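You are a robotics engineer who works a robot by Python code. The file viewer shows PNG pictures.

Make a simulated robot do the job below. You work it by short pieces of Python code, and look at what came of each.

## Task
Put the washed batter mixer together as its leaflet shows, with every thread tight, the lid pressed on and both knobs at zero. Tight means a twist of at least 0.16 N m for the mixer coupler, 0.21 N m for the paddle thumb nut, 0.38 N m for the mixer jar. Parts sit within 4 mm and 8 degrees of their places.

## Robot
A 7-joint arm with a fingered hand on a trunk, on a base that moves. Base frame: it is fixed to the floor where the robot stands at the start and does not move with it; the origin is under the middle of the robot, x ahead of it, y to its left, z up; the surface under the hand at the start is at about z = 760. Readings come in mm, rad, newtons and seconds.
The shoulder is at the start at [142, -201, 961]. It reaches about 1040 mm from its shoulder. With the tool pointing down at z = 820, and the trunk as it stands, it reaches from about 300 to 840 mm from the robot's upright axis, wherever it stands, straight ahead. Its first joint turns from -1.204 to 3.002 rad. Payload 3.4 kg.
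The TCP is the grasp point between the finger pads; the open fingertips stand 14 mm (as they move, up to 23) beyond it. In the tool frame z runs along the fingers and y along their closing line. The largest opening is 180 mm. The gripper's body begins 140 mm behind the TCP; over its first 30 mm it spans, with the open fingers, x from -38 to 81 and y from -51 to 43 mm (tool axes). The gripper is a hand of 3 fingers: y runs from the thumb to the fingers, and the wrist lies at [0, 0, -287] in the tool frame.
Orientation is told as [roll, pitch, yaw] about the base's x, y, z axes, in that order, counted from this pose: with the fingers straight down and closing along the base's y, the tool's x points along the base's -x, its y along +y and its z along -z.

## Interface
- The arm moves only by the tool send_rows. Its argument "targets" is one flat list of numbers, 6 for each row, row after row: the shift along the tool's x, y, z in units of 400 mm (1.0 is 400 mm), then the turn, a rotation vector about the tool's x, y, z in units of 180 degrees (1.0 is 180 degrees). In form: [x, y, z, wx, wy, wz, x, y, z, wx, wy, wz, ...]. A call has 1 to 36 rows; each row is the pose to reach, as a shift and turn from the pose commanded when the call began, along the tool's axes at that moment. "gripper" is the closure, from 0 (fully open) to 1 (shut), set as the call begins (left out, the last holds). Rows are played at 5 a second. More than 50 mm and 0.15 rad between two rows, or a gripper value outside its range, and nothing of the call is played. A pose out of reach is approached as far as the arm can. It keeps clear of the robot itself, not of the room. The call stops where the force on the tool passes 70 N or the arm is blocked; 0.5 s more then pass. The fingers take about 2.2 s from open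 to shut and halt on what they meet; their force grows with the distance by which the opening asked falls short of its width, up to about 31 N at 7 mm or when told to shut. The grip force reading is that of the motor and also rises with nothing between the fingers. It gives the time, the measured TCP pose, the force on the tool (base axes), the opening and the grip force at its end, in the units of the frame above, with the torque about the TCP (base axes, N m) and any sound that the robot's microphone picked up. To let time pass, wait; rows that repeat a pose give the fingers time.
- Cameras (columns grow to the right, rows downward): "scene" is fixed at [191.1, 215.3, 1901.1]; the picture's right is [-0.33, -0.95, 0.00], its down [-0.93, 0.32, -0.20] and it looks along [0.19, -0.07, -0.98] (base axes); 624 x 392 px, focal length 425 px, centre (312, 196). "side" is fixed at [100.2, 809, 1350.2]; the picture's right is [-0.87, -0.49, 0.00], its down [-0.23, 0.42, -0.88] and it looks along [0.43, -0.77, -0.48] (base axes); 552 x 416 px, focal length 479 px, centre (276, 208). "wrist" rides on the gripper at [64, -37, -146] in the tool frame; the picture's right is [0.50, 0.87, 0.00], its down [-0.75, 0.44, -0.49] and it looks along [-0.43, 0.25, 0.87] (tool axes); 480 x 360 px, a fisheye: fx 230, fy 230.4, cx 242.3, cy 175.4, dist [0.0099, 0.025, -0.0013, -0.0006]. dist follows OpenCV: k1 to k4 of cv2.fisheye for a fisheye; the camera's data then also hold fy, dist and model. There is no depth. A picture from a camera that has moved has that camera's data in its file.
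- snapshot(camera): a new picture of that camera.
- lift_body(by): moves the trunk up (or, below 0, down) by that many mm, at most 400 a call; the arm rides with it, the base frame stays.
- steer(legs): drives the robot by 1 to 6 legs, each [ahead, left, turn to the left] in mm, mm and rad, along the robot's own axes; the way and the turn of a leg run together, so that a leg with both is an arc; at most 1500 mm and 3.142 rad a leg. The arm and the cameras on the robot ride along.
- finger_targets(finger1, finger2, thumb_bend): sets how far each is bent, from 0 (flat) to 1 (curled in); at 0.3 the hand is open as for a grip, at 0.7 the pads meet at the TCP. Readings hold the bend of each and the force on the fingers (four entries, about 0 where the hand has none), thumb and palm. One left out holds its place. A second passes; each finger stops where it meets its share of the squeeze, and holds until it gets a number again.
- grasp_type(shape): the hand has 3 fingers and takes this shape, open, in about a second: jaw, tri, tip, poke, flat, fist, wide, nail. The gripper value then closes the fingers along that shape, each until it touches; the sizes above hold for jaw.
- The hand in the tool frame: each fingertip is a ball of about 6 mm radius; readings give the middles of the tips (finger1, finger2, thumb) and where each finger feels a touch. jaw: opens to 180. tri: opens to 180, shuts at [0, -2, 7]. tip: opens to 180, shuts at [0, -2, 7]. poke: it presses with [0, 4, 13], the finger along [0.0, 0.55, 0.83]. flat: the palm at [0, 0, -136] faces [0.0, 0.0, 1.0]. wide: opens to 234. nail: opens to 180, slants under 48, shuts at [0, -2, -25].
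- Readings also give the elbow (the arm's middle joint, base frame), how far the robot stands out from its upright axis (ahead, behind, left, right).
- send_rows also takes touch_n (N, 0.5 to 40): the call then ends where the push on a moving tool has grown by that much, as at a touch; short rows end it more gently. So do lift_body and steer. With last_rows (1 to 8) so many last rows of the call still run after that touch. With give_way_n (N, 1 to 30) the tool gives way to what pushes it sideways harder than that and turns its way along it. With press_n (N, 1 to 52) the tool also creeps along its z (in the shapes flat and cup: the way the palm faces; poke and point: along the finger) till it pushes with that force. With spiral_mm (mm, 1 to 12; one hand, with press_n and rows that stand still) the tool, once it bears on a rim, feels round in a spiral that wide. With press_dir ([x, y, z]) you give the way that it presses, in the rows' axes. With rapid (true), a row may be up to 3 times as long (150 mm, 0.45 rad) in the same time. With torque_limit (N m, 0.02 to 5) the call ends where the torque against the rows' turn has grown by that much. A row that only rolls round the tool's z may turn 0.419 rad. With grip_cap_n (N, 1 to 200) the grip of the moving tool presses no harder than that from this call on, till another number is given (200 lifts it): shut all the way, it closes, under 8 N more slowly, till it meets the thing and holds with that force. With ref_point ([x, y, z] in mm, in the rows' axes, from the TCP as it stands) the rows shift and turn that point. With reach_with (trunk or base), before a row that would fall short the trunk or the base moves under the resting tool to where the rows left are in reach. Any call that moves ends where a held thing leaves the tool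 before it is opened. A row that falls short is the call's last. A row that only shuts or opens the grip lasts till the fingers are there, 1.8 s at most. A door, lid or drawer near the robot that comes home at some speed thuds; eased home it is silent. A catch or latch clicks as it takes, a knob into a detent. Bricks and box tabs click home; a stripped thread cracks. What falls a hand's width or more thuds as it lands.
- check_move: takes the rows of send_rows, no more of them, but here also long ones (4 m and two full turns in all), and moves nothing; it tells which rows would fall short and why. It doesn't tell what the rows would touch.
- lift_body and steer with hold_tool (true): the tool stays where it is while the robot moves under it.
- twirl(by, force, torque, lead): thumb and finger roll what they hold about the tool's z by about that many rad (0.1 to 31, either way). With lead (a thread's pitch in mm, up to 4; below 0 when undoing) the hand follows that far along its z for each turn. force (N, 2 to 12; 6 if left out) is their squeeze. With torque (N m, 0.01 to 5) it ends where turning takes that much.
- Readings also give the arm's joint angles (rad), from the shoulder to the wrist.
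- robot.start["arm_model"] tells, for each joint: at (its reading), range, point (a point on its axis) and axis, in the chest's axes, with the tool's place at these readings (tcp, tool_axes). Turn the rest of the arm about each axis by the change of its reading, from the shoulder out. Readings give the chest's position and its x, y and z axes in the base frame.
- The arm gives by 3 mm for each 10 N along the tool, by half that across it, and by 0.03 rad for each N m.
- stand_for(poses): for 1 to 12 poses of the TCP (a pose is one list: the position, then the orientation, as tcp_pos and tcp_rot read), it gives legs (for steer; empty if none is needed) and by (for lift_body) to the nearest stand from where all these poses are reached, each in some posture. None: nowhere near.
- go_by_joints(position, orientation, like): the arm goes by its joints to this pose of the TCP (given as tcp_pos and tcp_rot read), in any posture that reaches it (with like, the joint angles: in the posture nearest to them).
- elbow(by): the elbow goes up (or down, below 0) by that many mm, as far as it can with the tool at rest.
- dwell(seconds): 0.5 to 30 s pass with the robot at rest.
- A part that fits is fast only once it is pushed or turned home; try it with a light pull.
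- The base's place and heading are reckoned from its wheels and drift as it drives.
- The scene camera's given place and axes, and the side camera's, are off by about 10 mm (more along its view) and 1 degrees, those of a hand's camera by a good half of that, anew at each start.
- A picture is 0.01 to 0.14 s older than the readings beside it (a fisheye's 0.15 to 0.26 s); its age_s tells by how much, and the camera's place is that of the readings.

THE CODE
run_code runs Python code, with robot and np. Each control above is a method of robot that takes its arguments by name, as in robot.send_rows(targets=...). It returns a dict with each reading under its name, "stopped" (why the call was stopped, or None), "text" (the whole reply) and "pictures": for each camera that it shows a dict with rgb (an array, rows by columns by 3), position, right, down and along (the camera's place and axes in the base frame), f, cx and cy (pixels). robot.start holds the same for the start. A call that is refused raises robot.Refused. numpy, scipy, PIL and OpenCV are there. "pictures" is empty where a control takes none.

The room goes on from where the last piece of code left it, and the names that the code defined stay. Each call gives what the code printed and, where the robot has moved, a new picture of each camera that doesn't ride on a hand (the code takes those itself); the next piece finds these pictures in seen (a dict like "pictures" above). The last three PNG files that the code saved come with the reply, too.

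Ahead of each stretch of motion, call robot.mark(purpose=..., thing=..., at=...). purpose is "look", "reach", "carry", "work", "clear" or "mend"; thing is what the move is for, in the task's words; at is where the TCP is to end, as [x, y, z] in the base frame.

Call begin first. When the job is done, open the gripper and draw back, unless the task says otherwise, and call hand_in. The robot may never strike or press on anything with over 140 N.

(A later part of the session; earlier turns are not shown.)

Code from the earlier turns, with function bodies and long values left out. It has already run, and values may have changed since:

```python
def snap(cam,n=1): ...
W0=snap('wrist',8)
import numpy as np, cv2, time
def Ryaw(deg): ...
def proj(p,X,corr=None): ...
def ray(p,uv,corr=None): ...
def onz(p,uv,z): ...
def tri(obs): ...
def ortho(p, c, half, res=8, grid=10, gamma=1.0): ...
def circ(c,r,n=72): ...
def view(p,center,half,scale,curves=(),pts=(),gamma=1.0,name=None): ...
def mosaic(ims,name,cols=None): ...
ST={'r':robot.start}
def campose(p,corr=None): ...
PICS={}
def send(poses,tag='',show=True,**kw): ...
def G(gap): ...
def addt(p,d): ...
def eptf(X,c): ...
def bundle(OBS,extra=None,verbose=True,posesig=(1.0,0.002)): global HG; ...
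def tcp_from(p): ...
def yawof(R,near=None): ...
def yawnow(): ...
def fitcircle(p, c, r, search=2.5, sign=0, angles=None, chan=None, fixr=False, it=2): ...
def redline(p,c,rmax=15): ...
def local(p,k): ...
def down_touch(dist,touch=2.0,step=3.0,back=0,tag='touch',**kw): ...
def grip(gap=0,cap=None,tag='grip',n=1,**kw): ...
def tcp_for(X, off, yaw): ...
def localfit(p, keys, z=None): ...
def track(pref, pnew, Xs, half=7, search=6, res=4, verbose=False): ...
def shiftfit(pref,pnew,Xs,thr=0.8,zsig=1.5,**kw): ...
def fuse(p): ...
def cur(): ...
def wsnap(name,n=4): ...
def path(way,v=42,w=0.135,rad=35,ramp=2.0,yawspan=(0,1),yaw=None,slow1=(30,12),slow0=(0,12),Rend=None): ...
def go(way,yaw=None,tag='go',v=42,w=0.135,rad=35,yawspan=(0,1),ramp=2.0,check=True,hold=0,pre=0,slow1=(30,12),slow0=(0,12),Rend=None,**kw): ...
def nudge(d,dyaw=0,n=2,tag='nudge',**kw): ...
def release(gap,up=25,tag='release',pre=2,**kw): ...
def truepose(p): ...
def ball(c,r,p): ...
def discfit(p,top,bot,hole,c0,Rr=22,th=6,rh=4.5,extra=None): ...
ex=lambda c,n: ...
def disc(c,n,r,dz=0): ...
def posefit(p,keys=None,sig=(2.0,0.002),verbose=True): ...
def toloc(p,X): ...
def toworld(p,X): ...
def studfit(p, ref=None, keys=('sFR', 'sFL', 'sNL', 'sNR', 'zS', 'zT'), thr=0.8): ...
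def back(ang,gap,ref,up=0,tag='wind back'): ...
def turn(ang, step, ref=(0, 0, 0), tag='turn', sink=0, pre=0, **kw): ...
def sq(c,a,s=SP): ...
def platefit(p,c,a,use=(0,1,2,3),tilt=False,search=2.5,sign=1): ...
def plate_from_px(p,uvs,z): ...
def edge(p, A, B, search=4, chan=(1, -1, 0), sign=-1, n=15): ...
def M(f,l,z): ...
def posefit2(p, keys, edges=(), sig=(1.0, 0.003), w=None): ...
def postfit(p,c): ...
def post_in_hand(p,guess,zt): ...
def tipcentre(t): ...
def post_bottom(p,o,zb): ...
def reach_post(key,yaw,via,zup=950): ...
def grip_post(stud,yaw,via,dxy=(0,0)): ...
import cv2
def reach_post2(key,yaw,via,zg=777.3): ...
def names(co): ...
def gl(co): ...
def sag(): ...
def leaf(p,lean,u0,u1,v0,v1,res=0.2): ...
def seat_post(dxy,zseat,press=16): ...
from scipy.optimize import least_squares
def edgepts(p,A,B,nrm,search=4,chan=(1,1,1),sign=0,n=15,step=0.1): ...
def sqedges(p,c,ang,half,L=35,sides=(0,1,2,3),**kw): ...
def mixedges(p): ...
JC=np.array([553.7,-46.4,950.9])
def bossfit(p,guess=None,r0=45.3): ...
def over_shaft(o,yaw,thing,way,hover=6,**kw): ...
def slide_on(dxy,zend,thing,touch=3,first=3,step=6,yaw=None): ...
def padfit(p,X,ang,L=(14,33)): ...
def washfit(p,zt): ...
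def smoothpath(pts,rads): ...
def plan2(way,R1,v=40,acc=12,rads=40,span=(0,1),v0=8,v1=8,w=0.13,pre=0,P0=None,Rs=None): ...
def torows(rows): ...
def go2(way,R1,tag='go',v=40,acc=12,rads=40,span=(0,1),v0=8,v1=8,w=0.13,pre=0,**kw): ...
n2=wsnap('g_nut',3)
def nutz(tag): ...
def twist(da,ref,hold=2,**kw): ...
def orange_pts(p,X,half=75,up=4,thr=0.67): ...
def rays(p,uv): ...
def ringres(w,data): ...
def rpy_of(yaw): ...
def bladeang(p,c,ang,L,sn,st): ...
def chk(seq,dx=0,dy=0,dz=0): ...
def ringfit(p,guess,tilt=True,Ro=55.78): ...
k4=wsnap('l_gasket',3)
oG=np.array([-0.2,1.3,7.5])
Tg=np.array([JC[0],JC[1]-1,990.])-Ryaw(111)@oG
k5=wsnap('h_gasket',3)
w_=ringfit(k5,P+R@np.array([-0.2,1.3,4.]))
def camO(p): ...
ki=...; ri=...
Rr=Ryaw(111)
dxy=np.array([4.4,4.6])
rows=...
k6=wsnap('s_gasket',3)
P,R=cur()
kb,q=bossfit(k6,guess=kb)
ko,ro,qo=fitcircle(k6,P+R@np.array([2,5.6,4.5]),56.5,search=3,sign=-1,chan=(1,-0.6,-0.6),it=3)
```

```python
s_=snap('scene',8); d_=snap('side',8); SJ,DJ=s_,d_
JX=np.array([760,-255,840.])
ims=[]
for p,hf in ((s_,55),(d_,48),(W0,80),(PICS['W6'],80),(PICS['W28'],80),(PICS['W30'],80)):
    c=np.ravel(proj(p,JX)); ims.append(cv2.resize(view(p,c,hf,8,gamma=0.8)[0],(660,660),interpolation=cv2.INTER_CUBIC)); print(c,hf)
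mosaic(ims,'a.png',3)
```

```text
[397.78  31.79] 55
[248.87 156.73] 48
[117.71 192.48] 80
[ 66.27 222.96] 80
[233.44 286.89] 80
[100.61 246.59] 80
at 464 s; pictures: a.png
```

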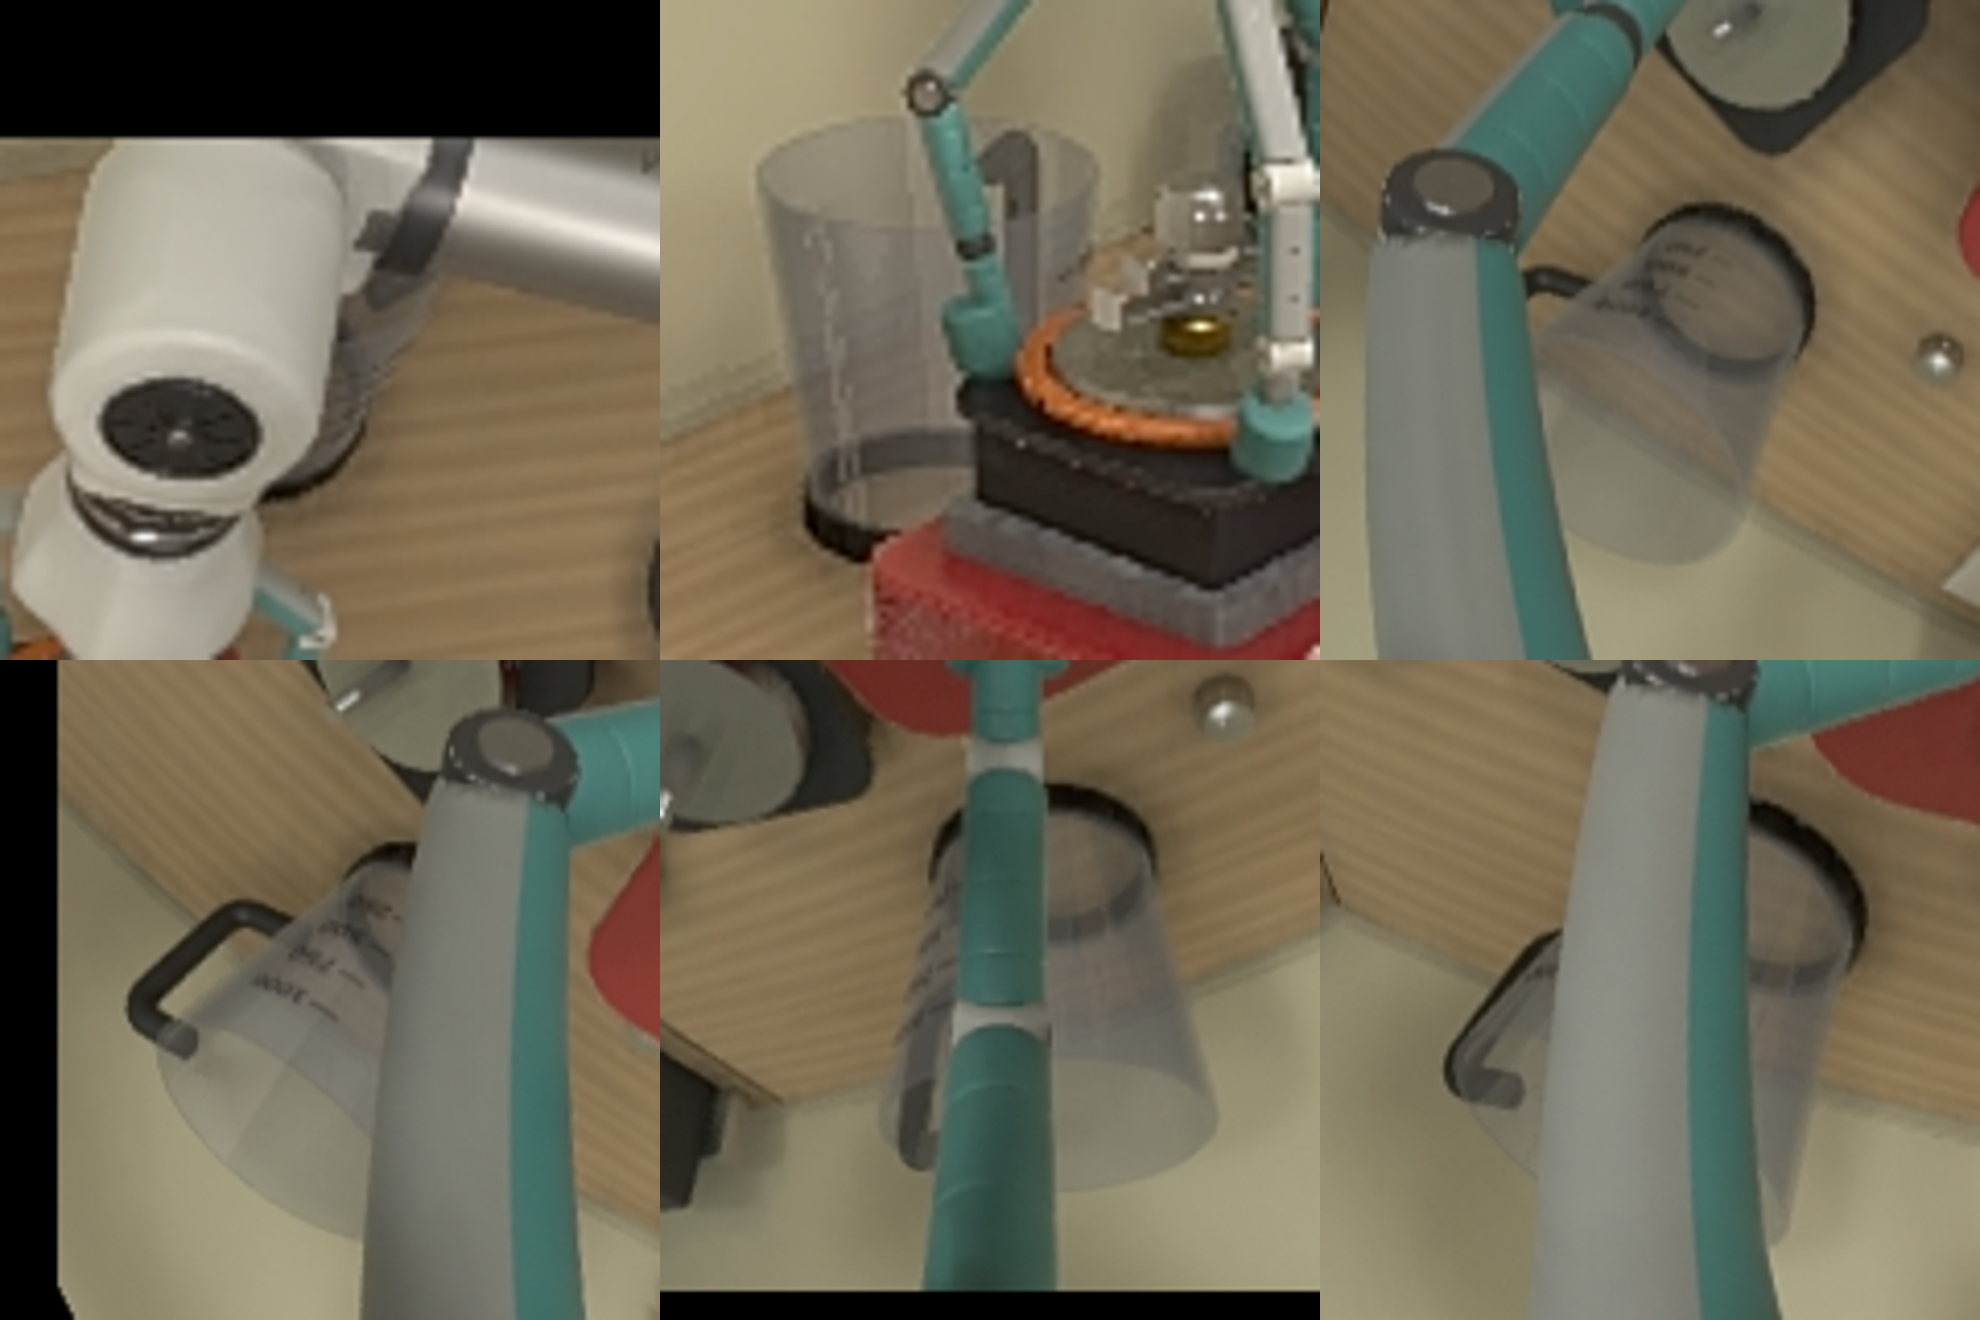

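```python
def tpx(p,hf,x,y,X=JX):
    c=np.ravel(proj(p,X)); org=view(p,c,hf,1)[1]; s=660/(2*hf)
    return (org[0]+(x+0.5)/s-0.5,org[1]+(y+0.5)/s-0.5)
W6_,W28_,W30_=PICS['W6'],PICS['W28'],PICS['W30']
rim=[(DJ,48,[(97,180),(440,175),(200,118),(300,119),(240,224),(150,213),(410,140),(120,145)]),
     (W28_,80,[(557,455),(530,500),(450,528),(430,400),(510,415),(220,470)]),
     (W6_,80,[(158,385),(180,455),(250,530),(350,577),(270,370),(340,420)]),
     (W0,80,[(340,562),(410,530),(280,545),(380,450),(300,390)])]
col=[(W28_,80,[(400,124),(470,145),(497,200),(275,175)]),(W0,80,[(385,201),(460,225),(495,295),(330,225)]),(W30_,80,[(460,143),(525,190),(547,255)]),(DJ,48,[(146,515),(165,545),(205,559)])]
def circres(w,obs,z=None):
    res=[]
    for p,hf,pts in obs:
        for x,y in pts:
            X=np.ravel(onz(p,tpx(p,hf,x,y),w[3] if z is None else z)); O=camO(p); d=X-O
            e=np.hypot(*(X[:2]-w[:2]))-w[2]; res.append(e*abs(d[2])/np.linalg.norm(d))
    return np.array(res)
fc=least_squares(circres,[755,-250,52],args=(col,760.5),loss='soft_l1'); print(fc.x,fc.fun.round(1))
fr=least_squares(circres,[755,-250,65,915],args=(rim,),loss='soft_l1'); print(fr.x,fr.fun.round(1))
print('handle top corner',tri([(W6_,tpx(W6_,80,143,350)),(W28_,tpx(W28_,80,257,495)),(W30_,tpx(W30_,80,138,415)),(DJ,tpx(DJ,48,360,148))]))
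print('handle low corner',tri([(W6_,tpx(W6_,80,243,250)),(W0,tpx(W0,80,220,276)),(W30_,tpx(W30_,80,232,283))]))
k,rr,q=fitcircle(n2,(fc.x[0],fc.x[1],760.5),fc.x[2],search=5,sign=1,it=3); print(k,rr,q)
```

```text
[ 775.71 -240.14   56.84] [-0.5  1.3  1.3 -0.9 -1.4  1.1 -1.5  0.5  2.   1.7 -2.3  0.1 -0.5 -2.1]
[ 781.37 -242.49   66.65  908.66] [  0.1   0.7   0.8  -1.4  -1.7  -0.4   0.   -0.1   0.6   0.6  -0.3   0.7   0.8   0.5  -0.9   0.3   1.9   0.9   6.2   7.6  -0.5  -0.1  -1.6  -7.1 -12.1]
handle top corner [ 792.85 -338.61  885.83]
handle low corner [ 785.47 -333.77  809.67]
[ 777.38 -239.03  760.5 ] 55.49501497929745 (22, 72, 1.52)
at 464 s; pictures: none, as the robot has not moved
```

```python
for p,uv in ((n2,(413,3)),(n2,(445,60)),(n2,(468,140)),(DJ,tpx(DJ,48,5,462)),(DJ,tpx(DJ,48,120,400)),(W28_,tpx(W28_,80,640,280)),(W28_,tpx(W28_,80,130,440))):
    X=np.ravel(onz(p,uv,760.3)); print(X, 'dist from jar along -9:',round((X[:2]-[779,-241])@[np.cos(np.radians(-9)),np.sin(np.radians(-9))],1))
seq=[((558,-43,1030),111),((670,-150,1030),195),((779,-241,1000),278),((779,-241,897),278),((779,-241,1000),278),((720,-190,1130),274),((640,-120,1165),272),((554,-46,1165),270),((554,-46,1075),270),((554,-46,1070),150),((554,-46,1068),30),((554,-46,1068),-40)]
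print(chk(seq))
```

```text
[ 935.02 -147.09  760.3 ] dist from jar along -9: 139.4
[ 927.65 -203.17  760.3 ] dist from jar along -9: 140.9
[ 906.21 -295.55  760.3 ] dist from jar along -9: 134.2
[ 906.42 -224.09  760.3 ] dist from jar along -9: 123.2
[ 902.08 -303.62  760.3 ] dist from jar along -9: 131.4
[ 933.13 -181.54  760.3 ] dist from jar along -9: 142.9
[ 865.57 -563.81  760.3 ] dist from jar along -9: 136.0
would fall short: row 3, 4, 5, 6 (row 3: joint 7 at its end (1 is at the shoulder); short by 15.0 mm and 0.14 rad; another posture of the arm reaches the last pose; with reach_with the robot looks for a place from which the rows a
at 464 s; pictures: scene, side
```

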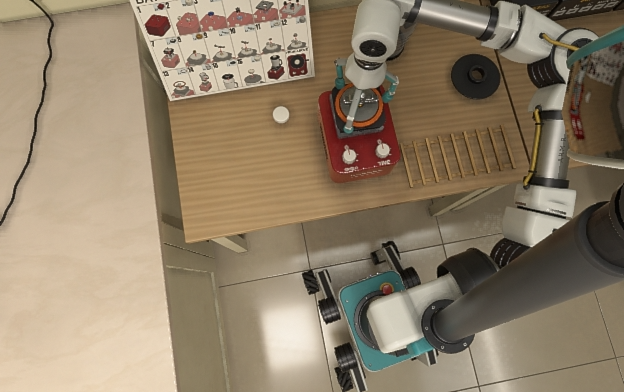

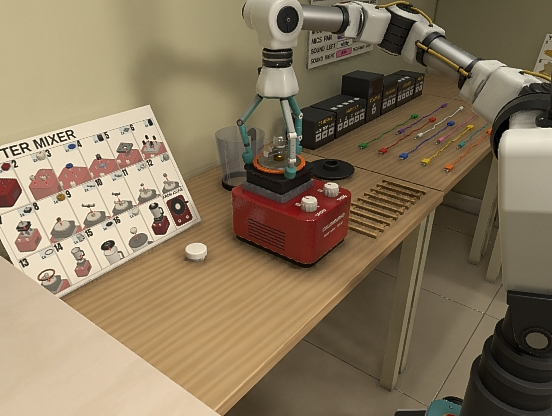

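```python
import inspect
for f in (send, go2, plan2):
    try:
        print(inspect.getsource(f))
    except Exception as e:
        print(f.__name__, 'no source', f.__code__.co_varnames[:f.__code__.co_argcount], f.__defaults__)
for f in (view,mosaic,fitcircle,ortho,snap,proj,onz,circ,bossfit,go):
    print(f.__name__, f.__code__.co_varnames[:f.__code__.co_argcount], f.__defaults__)
p=wsnap('g_before',4)
from PIL import Image
Image.fromarray(np.clip(p['rgb'],0,255).astype(np.uint8)).resize((1440,1080),Image.LANCZOS).save('gb.png')
print(list(PICS.keys())[-20:])
```

```text
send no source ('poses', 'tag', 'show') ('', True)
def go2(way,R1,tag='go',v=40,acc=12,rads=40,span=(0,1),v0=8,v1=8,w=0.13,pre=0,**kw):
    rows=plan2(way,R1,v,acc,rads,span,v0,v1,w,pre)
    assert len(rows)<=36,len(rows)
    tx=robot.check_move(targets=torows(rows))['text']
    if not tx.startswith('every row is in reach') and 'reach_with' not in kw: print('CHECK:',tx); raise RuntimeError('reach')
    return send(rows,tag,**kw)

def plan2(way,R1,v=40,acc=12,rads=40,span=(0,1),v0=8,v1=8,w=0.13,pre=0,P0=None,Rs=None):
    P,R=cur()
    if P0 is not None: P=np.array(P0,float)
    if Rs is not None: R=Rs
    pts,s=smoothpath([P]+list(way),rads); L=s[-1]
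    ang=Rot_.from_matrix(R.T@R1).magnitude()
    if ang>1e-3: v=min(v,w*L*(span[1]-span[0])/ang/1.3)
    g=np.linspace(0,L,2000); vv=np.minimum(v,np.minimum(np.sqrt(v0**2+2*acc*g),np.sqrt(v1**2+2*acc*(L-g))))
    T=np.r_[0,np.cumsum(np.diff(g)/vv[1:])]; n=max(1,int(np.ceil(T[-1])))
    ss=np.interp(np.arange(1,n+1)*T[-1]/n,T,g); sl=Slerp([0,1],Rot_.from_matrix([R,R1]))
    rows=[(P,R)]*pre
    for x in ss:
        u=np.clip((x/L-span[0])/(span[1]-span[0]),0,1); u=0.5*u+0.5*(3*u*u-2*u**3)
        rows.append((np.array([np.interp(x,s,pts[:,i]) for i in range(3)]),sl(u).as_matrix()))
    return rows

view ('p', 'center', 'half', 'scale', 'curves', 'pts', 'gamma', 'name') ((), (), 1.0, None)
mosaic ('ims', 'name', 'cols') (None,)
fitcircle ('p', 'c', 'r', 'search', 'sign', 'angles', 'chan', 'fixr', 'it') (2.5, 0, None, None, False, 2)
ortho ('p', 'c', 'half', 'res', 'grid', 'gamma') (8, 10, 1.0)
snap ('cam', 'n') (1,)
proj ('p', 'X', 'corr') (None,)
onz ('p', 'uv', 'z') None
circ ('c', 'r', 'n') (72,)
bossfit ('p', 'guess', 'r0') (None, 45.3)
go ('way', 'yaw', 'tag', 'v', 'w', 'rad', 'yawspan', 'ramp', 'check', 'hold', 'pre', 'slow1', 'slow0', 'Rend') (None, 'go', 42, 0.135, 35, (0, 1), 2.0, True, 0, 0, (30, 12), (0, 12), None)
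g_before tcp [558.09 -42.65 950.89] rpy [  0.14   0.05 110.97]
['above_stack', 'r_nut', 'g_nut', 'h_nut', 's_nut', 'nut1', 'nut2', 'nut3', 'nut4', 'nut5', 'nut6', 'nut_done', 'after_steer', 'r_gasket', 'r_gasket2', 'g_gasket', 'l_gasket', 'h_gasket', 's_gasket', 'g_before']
at 464 s; pictures: gb.png
```

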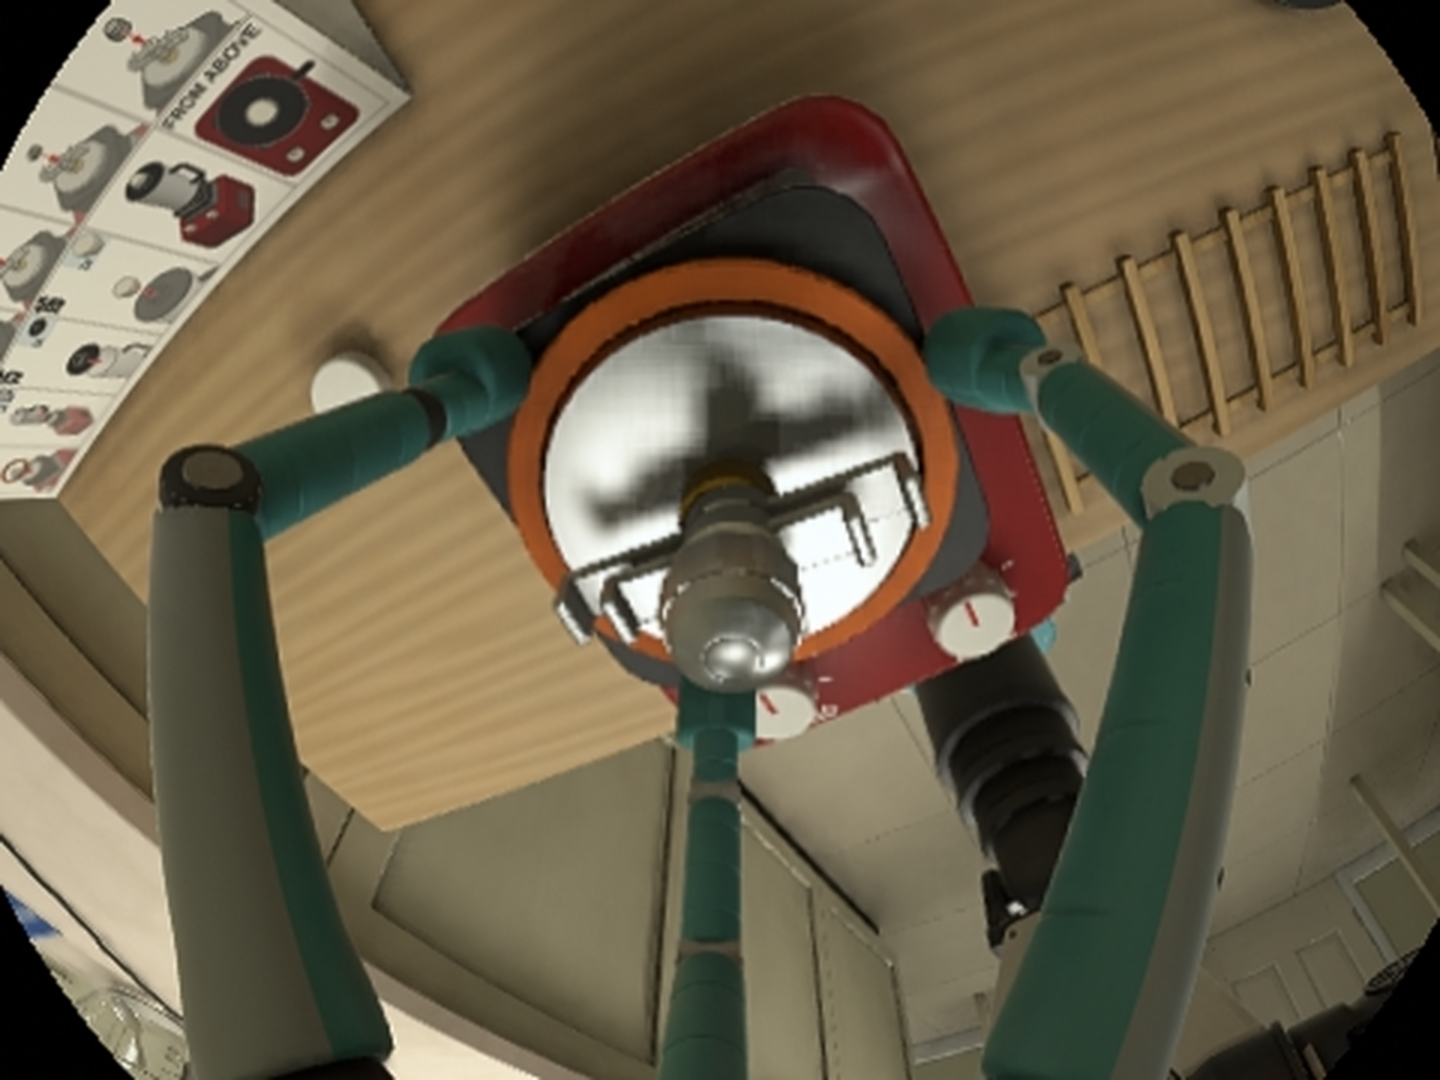

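```python
robot.mark(purpose="clear", thing="orange gasket", at=[558,-43,1030])
P,R=cur()
rows=[(P+[0,0,1.5],R),(P+[0,0,3],R),(P+[0,0,4],R),(P+[0,0,10],R),(P+[0,0,25],R),(P+[0,0,47],R),(P+[0,0,68],R),(P+[0,0,79],R)]
r=send(rows,'release gasket',gripper=G(160),grip_cap_n=200)
p=wsnap('gasket_done',4)
Image.fromarray(np.clip(p['rgb'],0,255).astype(np.uint8)).resize((1440,1080),Image.LANCZOS).save('gb.png')
```

```text
[release gasket] t=466.9 P=[ 559.7  -42.6 1030.1] rpy=[  0.06   0.17 110.92] F=[-0.2  0.2 -0.4] T=[0.04, 0.03, 0.01] gap=158.8 ff=0.1 stop=None
     tips [[74.8, 42.9, 7.2], [-75.0, 42.3, 7.0], [-0.2, -87.2, 6.9]] ffs [0.0, 0.0, 0.0, 0.0, 0.1, 0.0] q [ 2.21  0.51 -1.58  1.48 -1.21  1.81  0.64]
     >> joints allow a turn about the tool's z of: [2.443, -3.665]
gasket_done tcp [ 559.38  -42.67 1030.18] rpy [  0.04   0.16 110.91]
at 467 s; pictures: scene, side, gb.png
```

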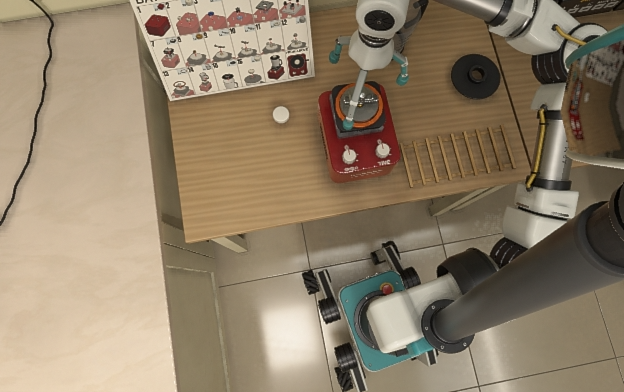

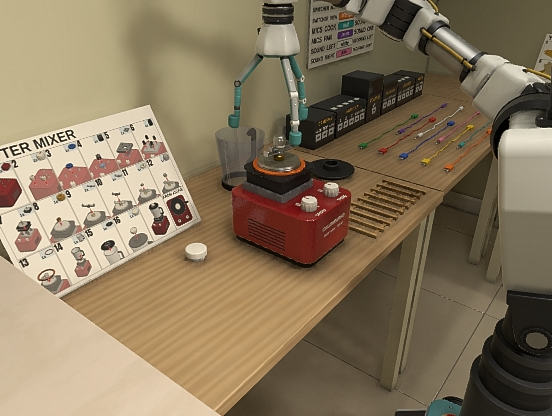

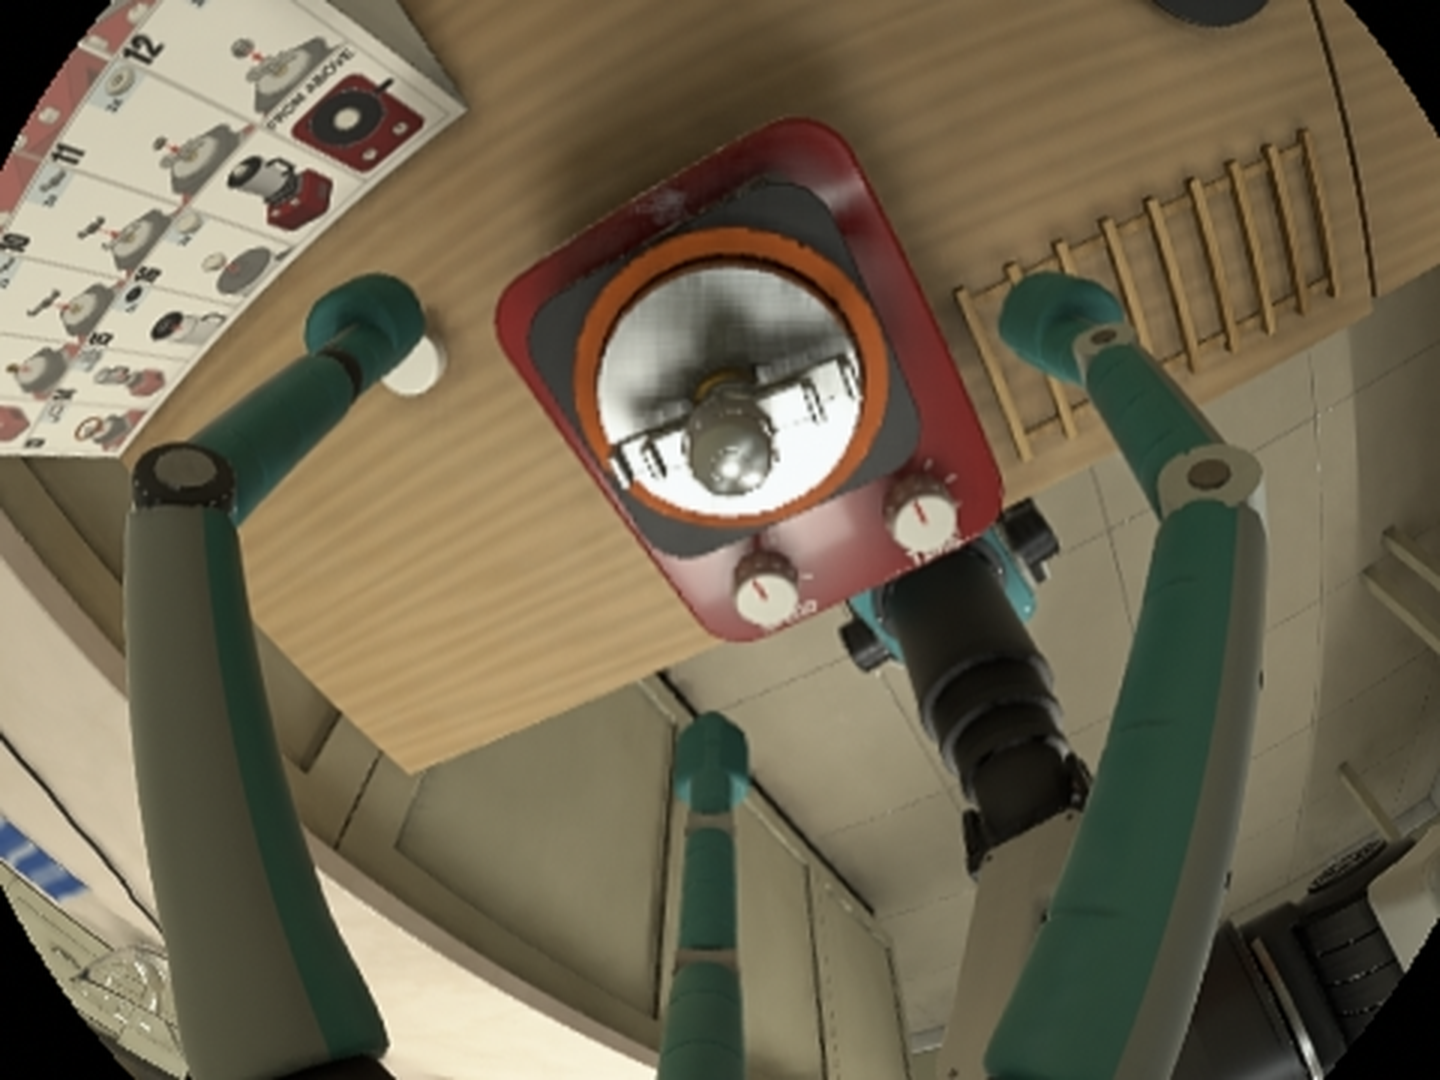

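```python
p=PICS['gasket_done']
c,q=bossfit(p,JC); print('boss',c,q)
ims=[]
for z in (938,943):
    try:
        cc,rr,qq=fitcircle(p,np.array([c[0],c[1],z]),56.5,search=3,sign=0,angles=np.radians(np.arange(0,360,6)))
        print(z,cc,rr,qq)
    except Exception as e: print('err',e)
s=snap('side',8)
im,o=view(s,[553.5,-46.3,945],45,14,curves=[],gamma=0.8)
im2,o=view(p,[c[0],c[1],940],80,7,curves=[circ([c[0],c[1],938],56.5),circ([c[0],c[1],951],45.3)],gamma=0.8)
mosaic([im,im2],'gk.png')
```

```text
boss [554.41 -45.94 953.24] (57, 72, 0.19)
938 [-46387.98  -2613.89    938.  ] 47069.618571904764 (11, 60, 0.94)
943 [-23428.88    387.18    943.  ] 24042.718942004576 (11, 60, 1.42)
at 467 s; pictures: none, as the robot has not moved
```

```python
print(type(im), getattr(im,'size',None), getattr(im2,'size',None))
def save(im,name,mx=1900):
    if not isinstance(im,Image.Image): im=Image.fromarray(np.clip(im,0,255).astype(np.uint8))
    if im.size[0]>mx: im=im.resize((mx,int(im.size[1]*mx/im.size[0])),Image.LANCZOS)
    im.save(name)
save(im,'gk1.png'); save(im2,'gk2.png')
```

```text
<class 'numpy.ndarray'> 4762800 3763200
at 467 s; pictures: gk1.png, gk2.png
```

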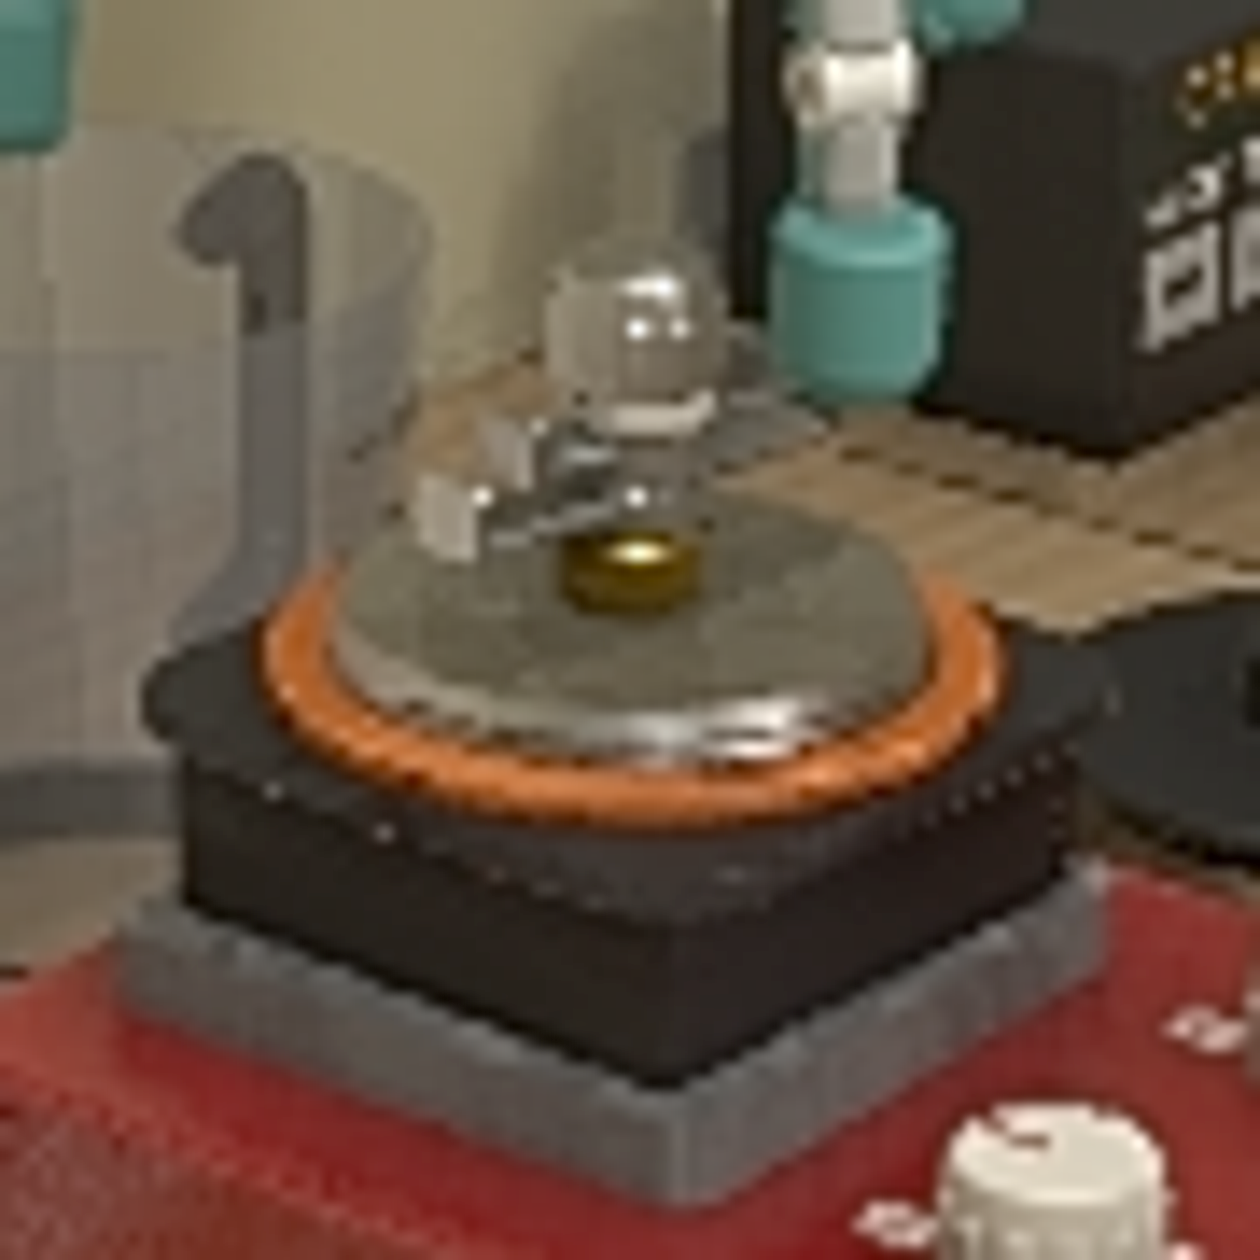

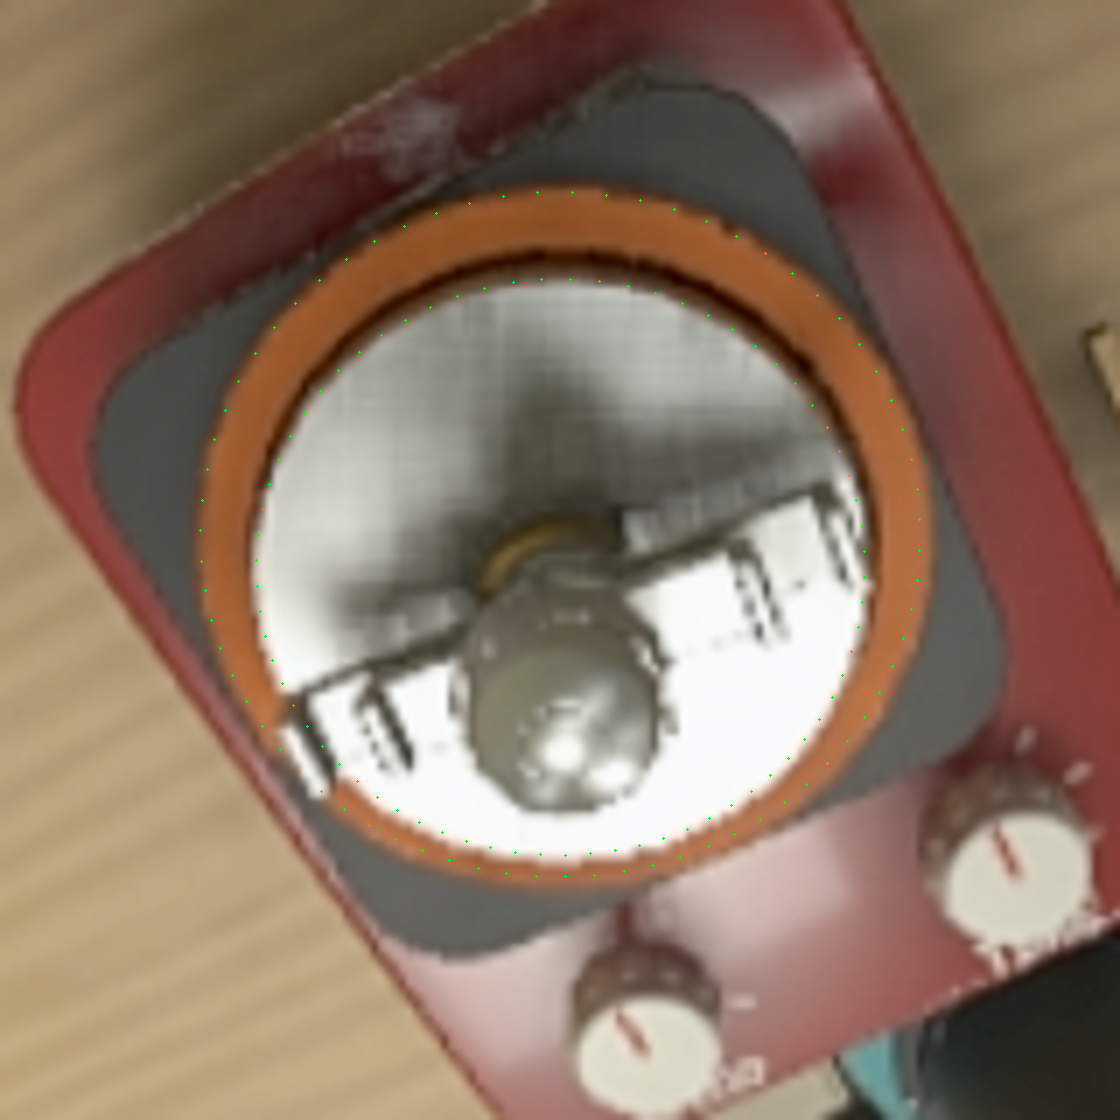

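```python
robot.mark(purpose="reach", thing="mixer jar", at=[779,-241,897])
r=go2([(680,-152,1030),(779,-241,950)],Ryaw(158),'to jar',v=42,rads=60,gripper=G(176))
ST['yaw']=158
p=wsnap('r_jar',4)
im,o=view(p,[779,-241,880],170,4,curves=[circ([779,-241,909],66),circ([779,-241,762],55)],gamma=0.8)
save(im,'gb.png')
```

```text
[to jar] t=470.2 P=[ 778.5 -241.5  949.5] rpy=[  0.23  -0.17 157.85] F=[0.5 0.2 0.1] T=[0.05, 0.0, -0.02] gap=174.6 ff=0.1 stop=None
     tips [[81.3, 46.6, 6.7], [-80.9, 47.2, 7.1], [-0.1, -95.4, 7.9]] ffs [0.0, 0.0, 0.0, 0.1, 0.0, 0.0] q [ 2.04  0.43 -1.69  0.58 -1.44  1.76 -1.04]
     >> joints allow a turn about the tool's z of: [4.014, -1.92]
r_jar tcp [ 777.91 -241.21  949.65] rpy [  0.17  -0.25 157.81]
at 470 s; pictures: scene, side, gb.png
```

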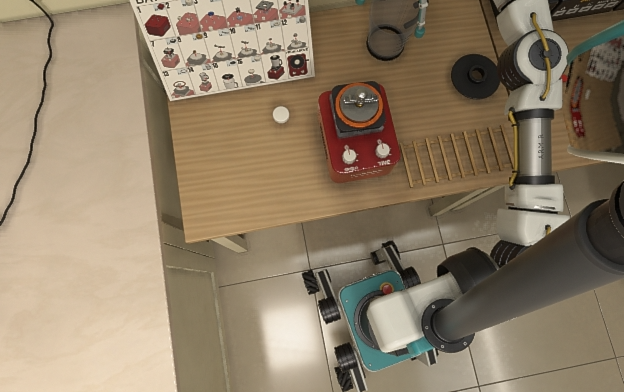

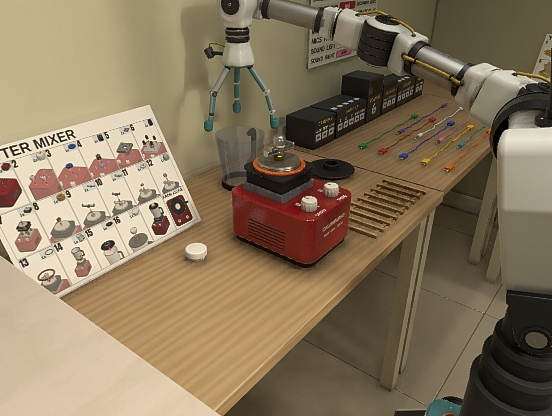

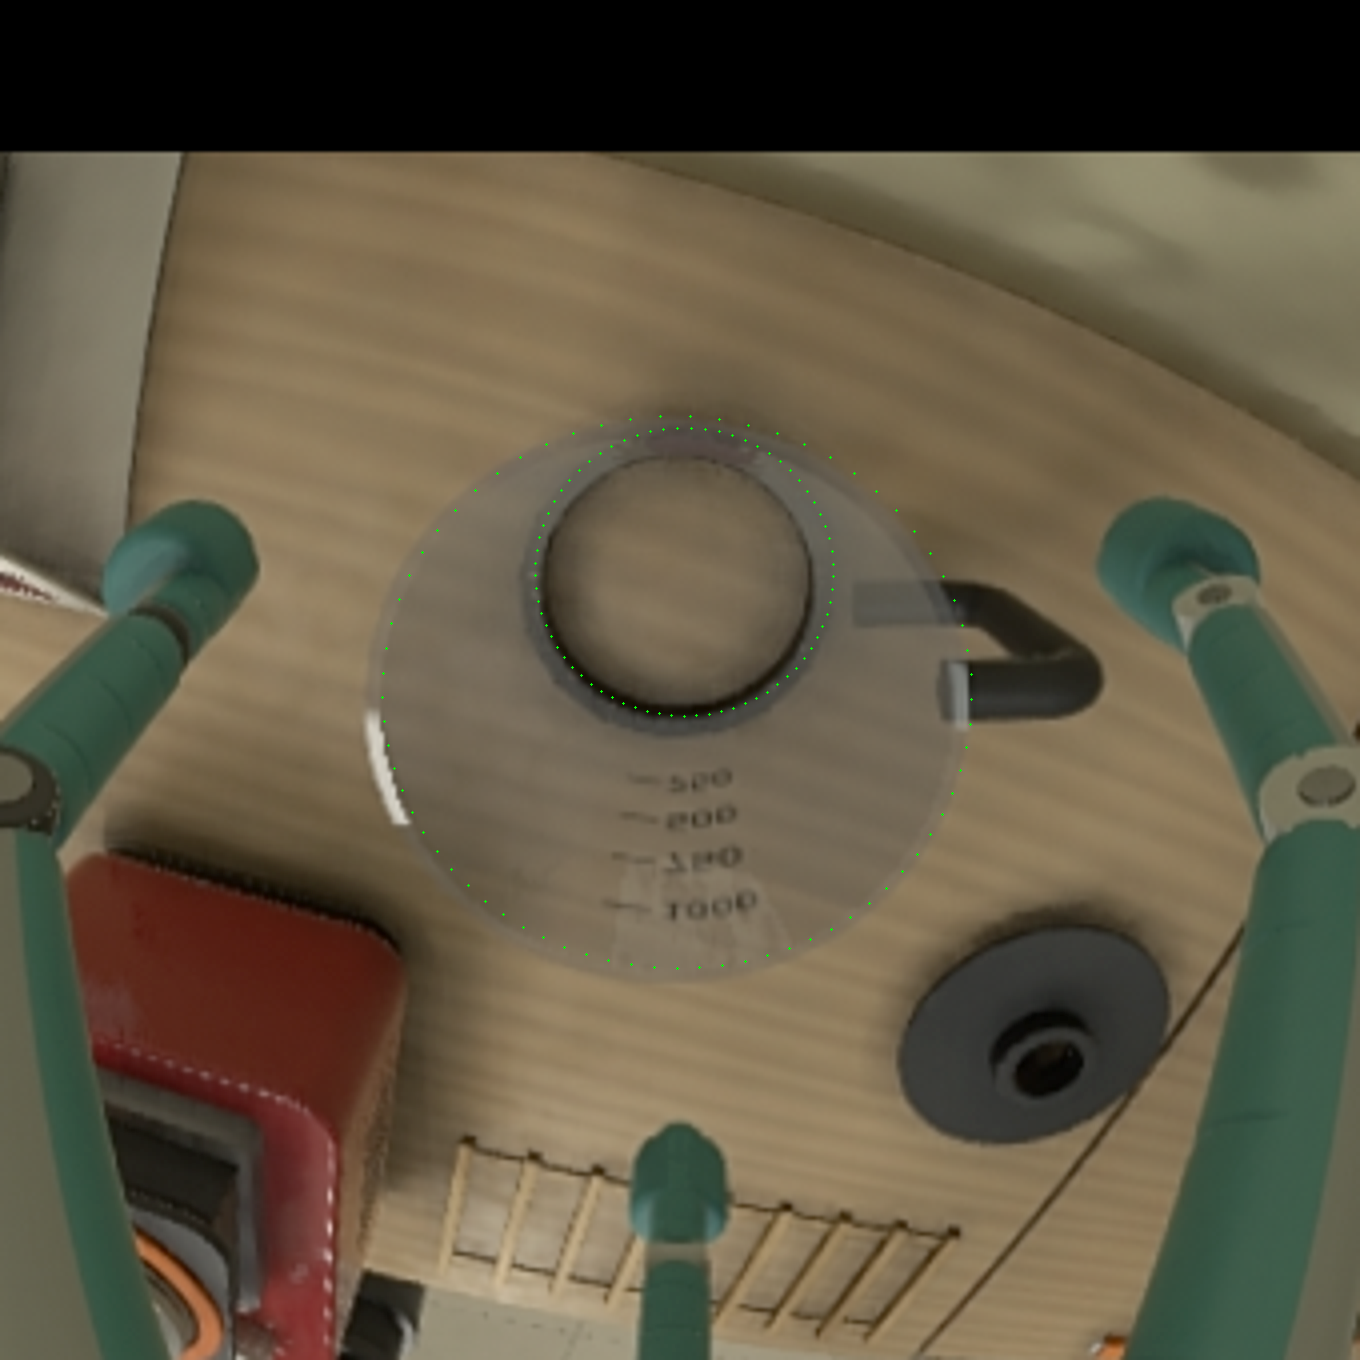

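```python
p=PICS['r_jar']
import inspect
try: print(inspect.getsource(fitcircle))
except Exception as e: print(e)
def radial_fit(p,c,r,search=4,n=90,ch=None,sign=0,mask=None,it=3,fixr=False,minq=0):
    from scipy.ndimage import map_coordinates, gaussian_filter1d
    from scipy.optimize import least_squares
    img=p['rgb'].astype(float); g=img.mean(2) if ch is None else img@np.array(ch,float)
    c=np.array(c,float)
    for k in range(it):
        E=[];A=[]
        for a in np.linspace(0,2*np.pi,n,endpoint=False):
            if mask and not mask(np.degrees(a)): continue
            rs=np.arange(r-search,r+search+0.01,0.1); d=np.array([np.cos(a),np.sin(a),0])
            t=np.array([-d[1],d[0],0]); v=0
            for s_ in (-1.5,0,1.5):
                uv=np.array(proj(p,c+rs[:,None]*d+s_*t))
                v=v+map_coordinates(g,[uv[:,1],uv[:,0]],order=3,mode='nearest')/3
            dv=gaussian_filter1d(v,3,order=1,mode='nearest'); dv=np.abs(dv) if sign==0 else dv*sign
            i=np.argmax(dv)
            if 2<i<len(rs)-3 and dv[i]>minq: E.append(c+rs[i]*d); A.append(dv[i])
        E=np.array(E)
        f=lambda x:np.hypot(E[:,0]-x[0],E[:,1]-x[1])-(r if fixr else x[2])
        s=least_squares(f,[c[0],c[1],r],loss='soft_l1',f_scale=0.3)
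        c[:2]=s.x[:2]; r=r if fixr else s.x[2]; res=f(s.x)
    return c,r,(len(E),round(float(np.median(np.abs(res))),2))
print('collar inner bottom',radial_fit(p,[780,-238.5,760.5],47,search=4,sign=1))
for z in (905,909,913):
    print('rim',z,radial_fit(p,[778,-239,z],67.5,search=3.5,ch=[0.5,0,-0.5],sign=1))
print('collar outer',radial_fit(p,[779,-239,775],56,search=3,sign=1))
```

```text
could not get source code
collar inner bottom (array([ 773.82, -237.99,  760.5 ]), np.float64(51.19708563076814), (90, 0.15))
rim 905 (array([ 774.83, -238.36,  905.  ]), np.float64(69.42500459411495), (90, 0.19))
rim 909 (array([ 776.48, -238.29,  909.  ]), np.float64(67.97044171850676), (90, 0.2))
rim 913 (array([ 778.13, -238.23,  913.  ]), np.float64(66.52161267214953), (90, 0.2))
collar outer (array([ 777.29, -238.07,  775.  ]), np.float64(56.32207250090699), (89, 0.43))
at 470 s; pictures: none, as the robot has not moved
```

```python
im,o=view(p,[777,-238,790],60,14,curves=[circ([777,-238.2,760.5],49),circ([777,-238.2,775],56.3)],gamma=0.7)
save(im,'gb.png')
s=snap('side',8); im,o=view(s,[777,-238,840],60,12,curves=[circ([777,-238.2,909],68),circ([777,-238.2,760.5],55)],gamma=0.8); save(im,'gk1.png')
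s=snap('scene',8); im,o=view(s,[777,-238,800],40,14,curves=[circ([777,-238.2,909],68),circ([777,-238.2,760.5],55)],gamma=0.8); save(im,'gk2.png')
```

```text
at 470 s; pictures: gb.png, gk1.png, gk2.png
```

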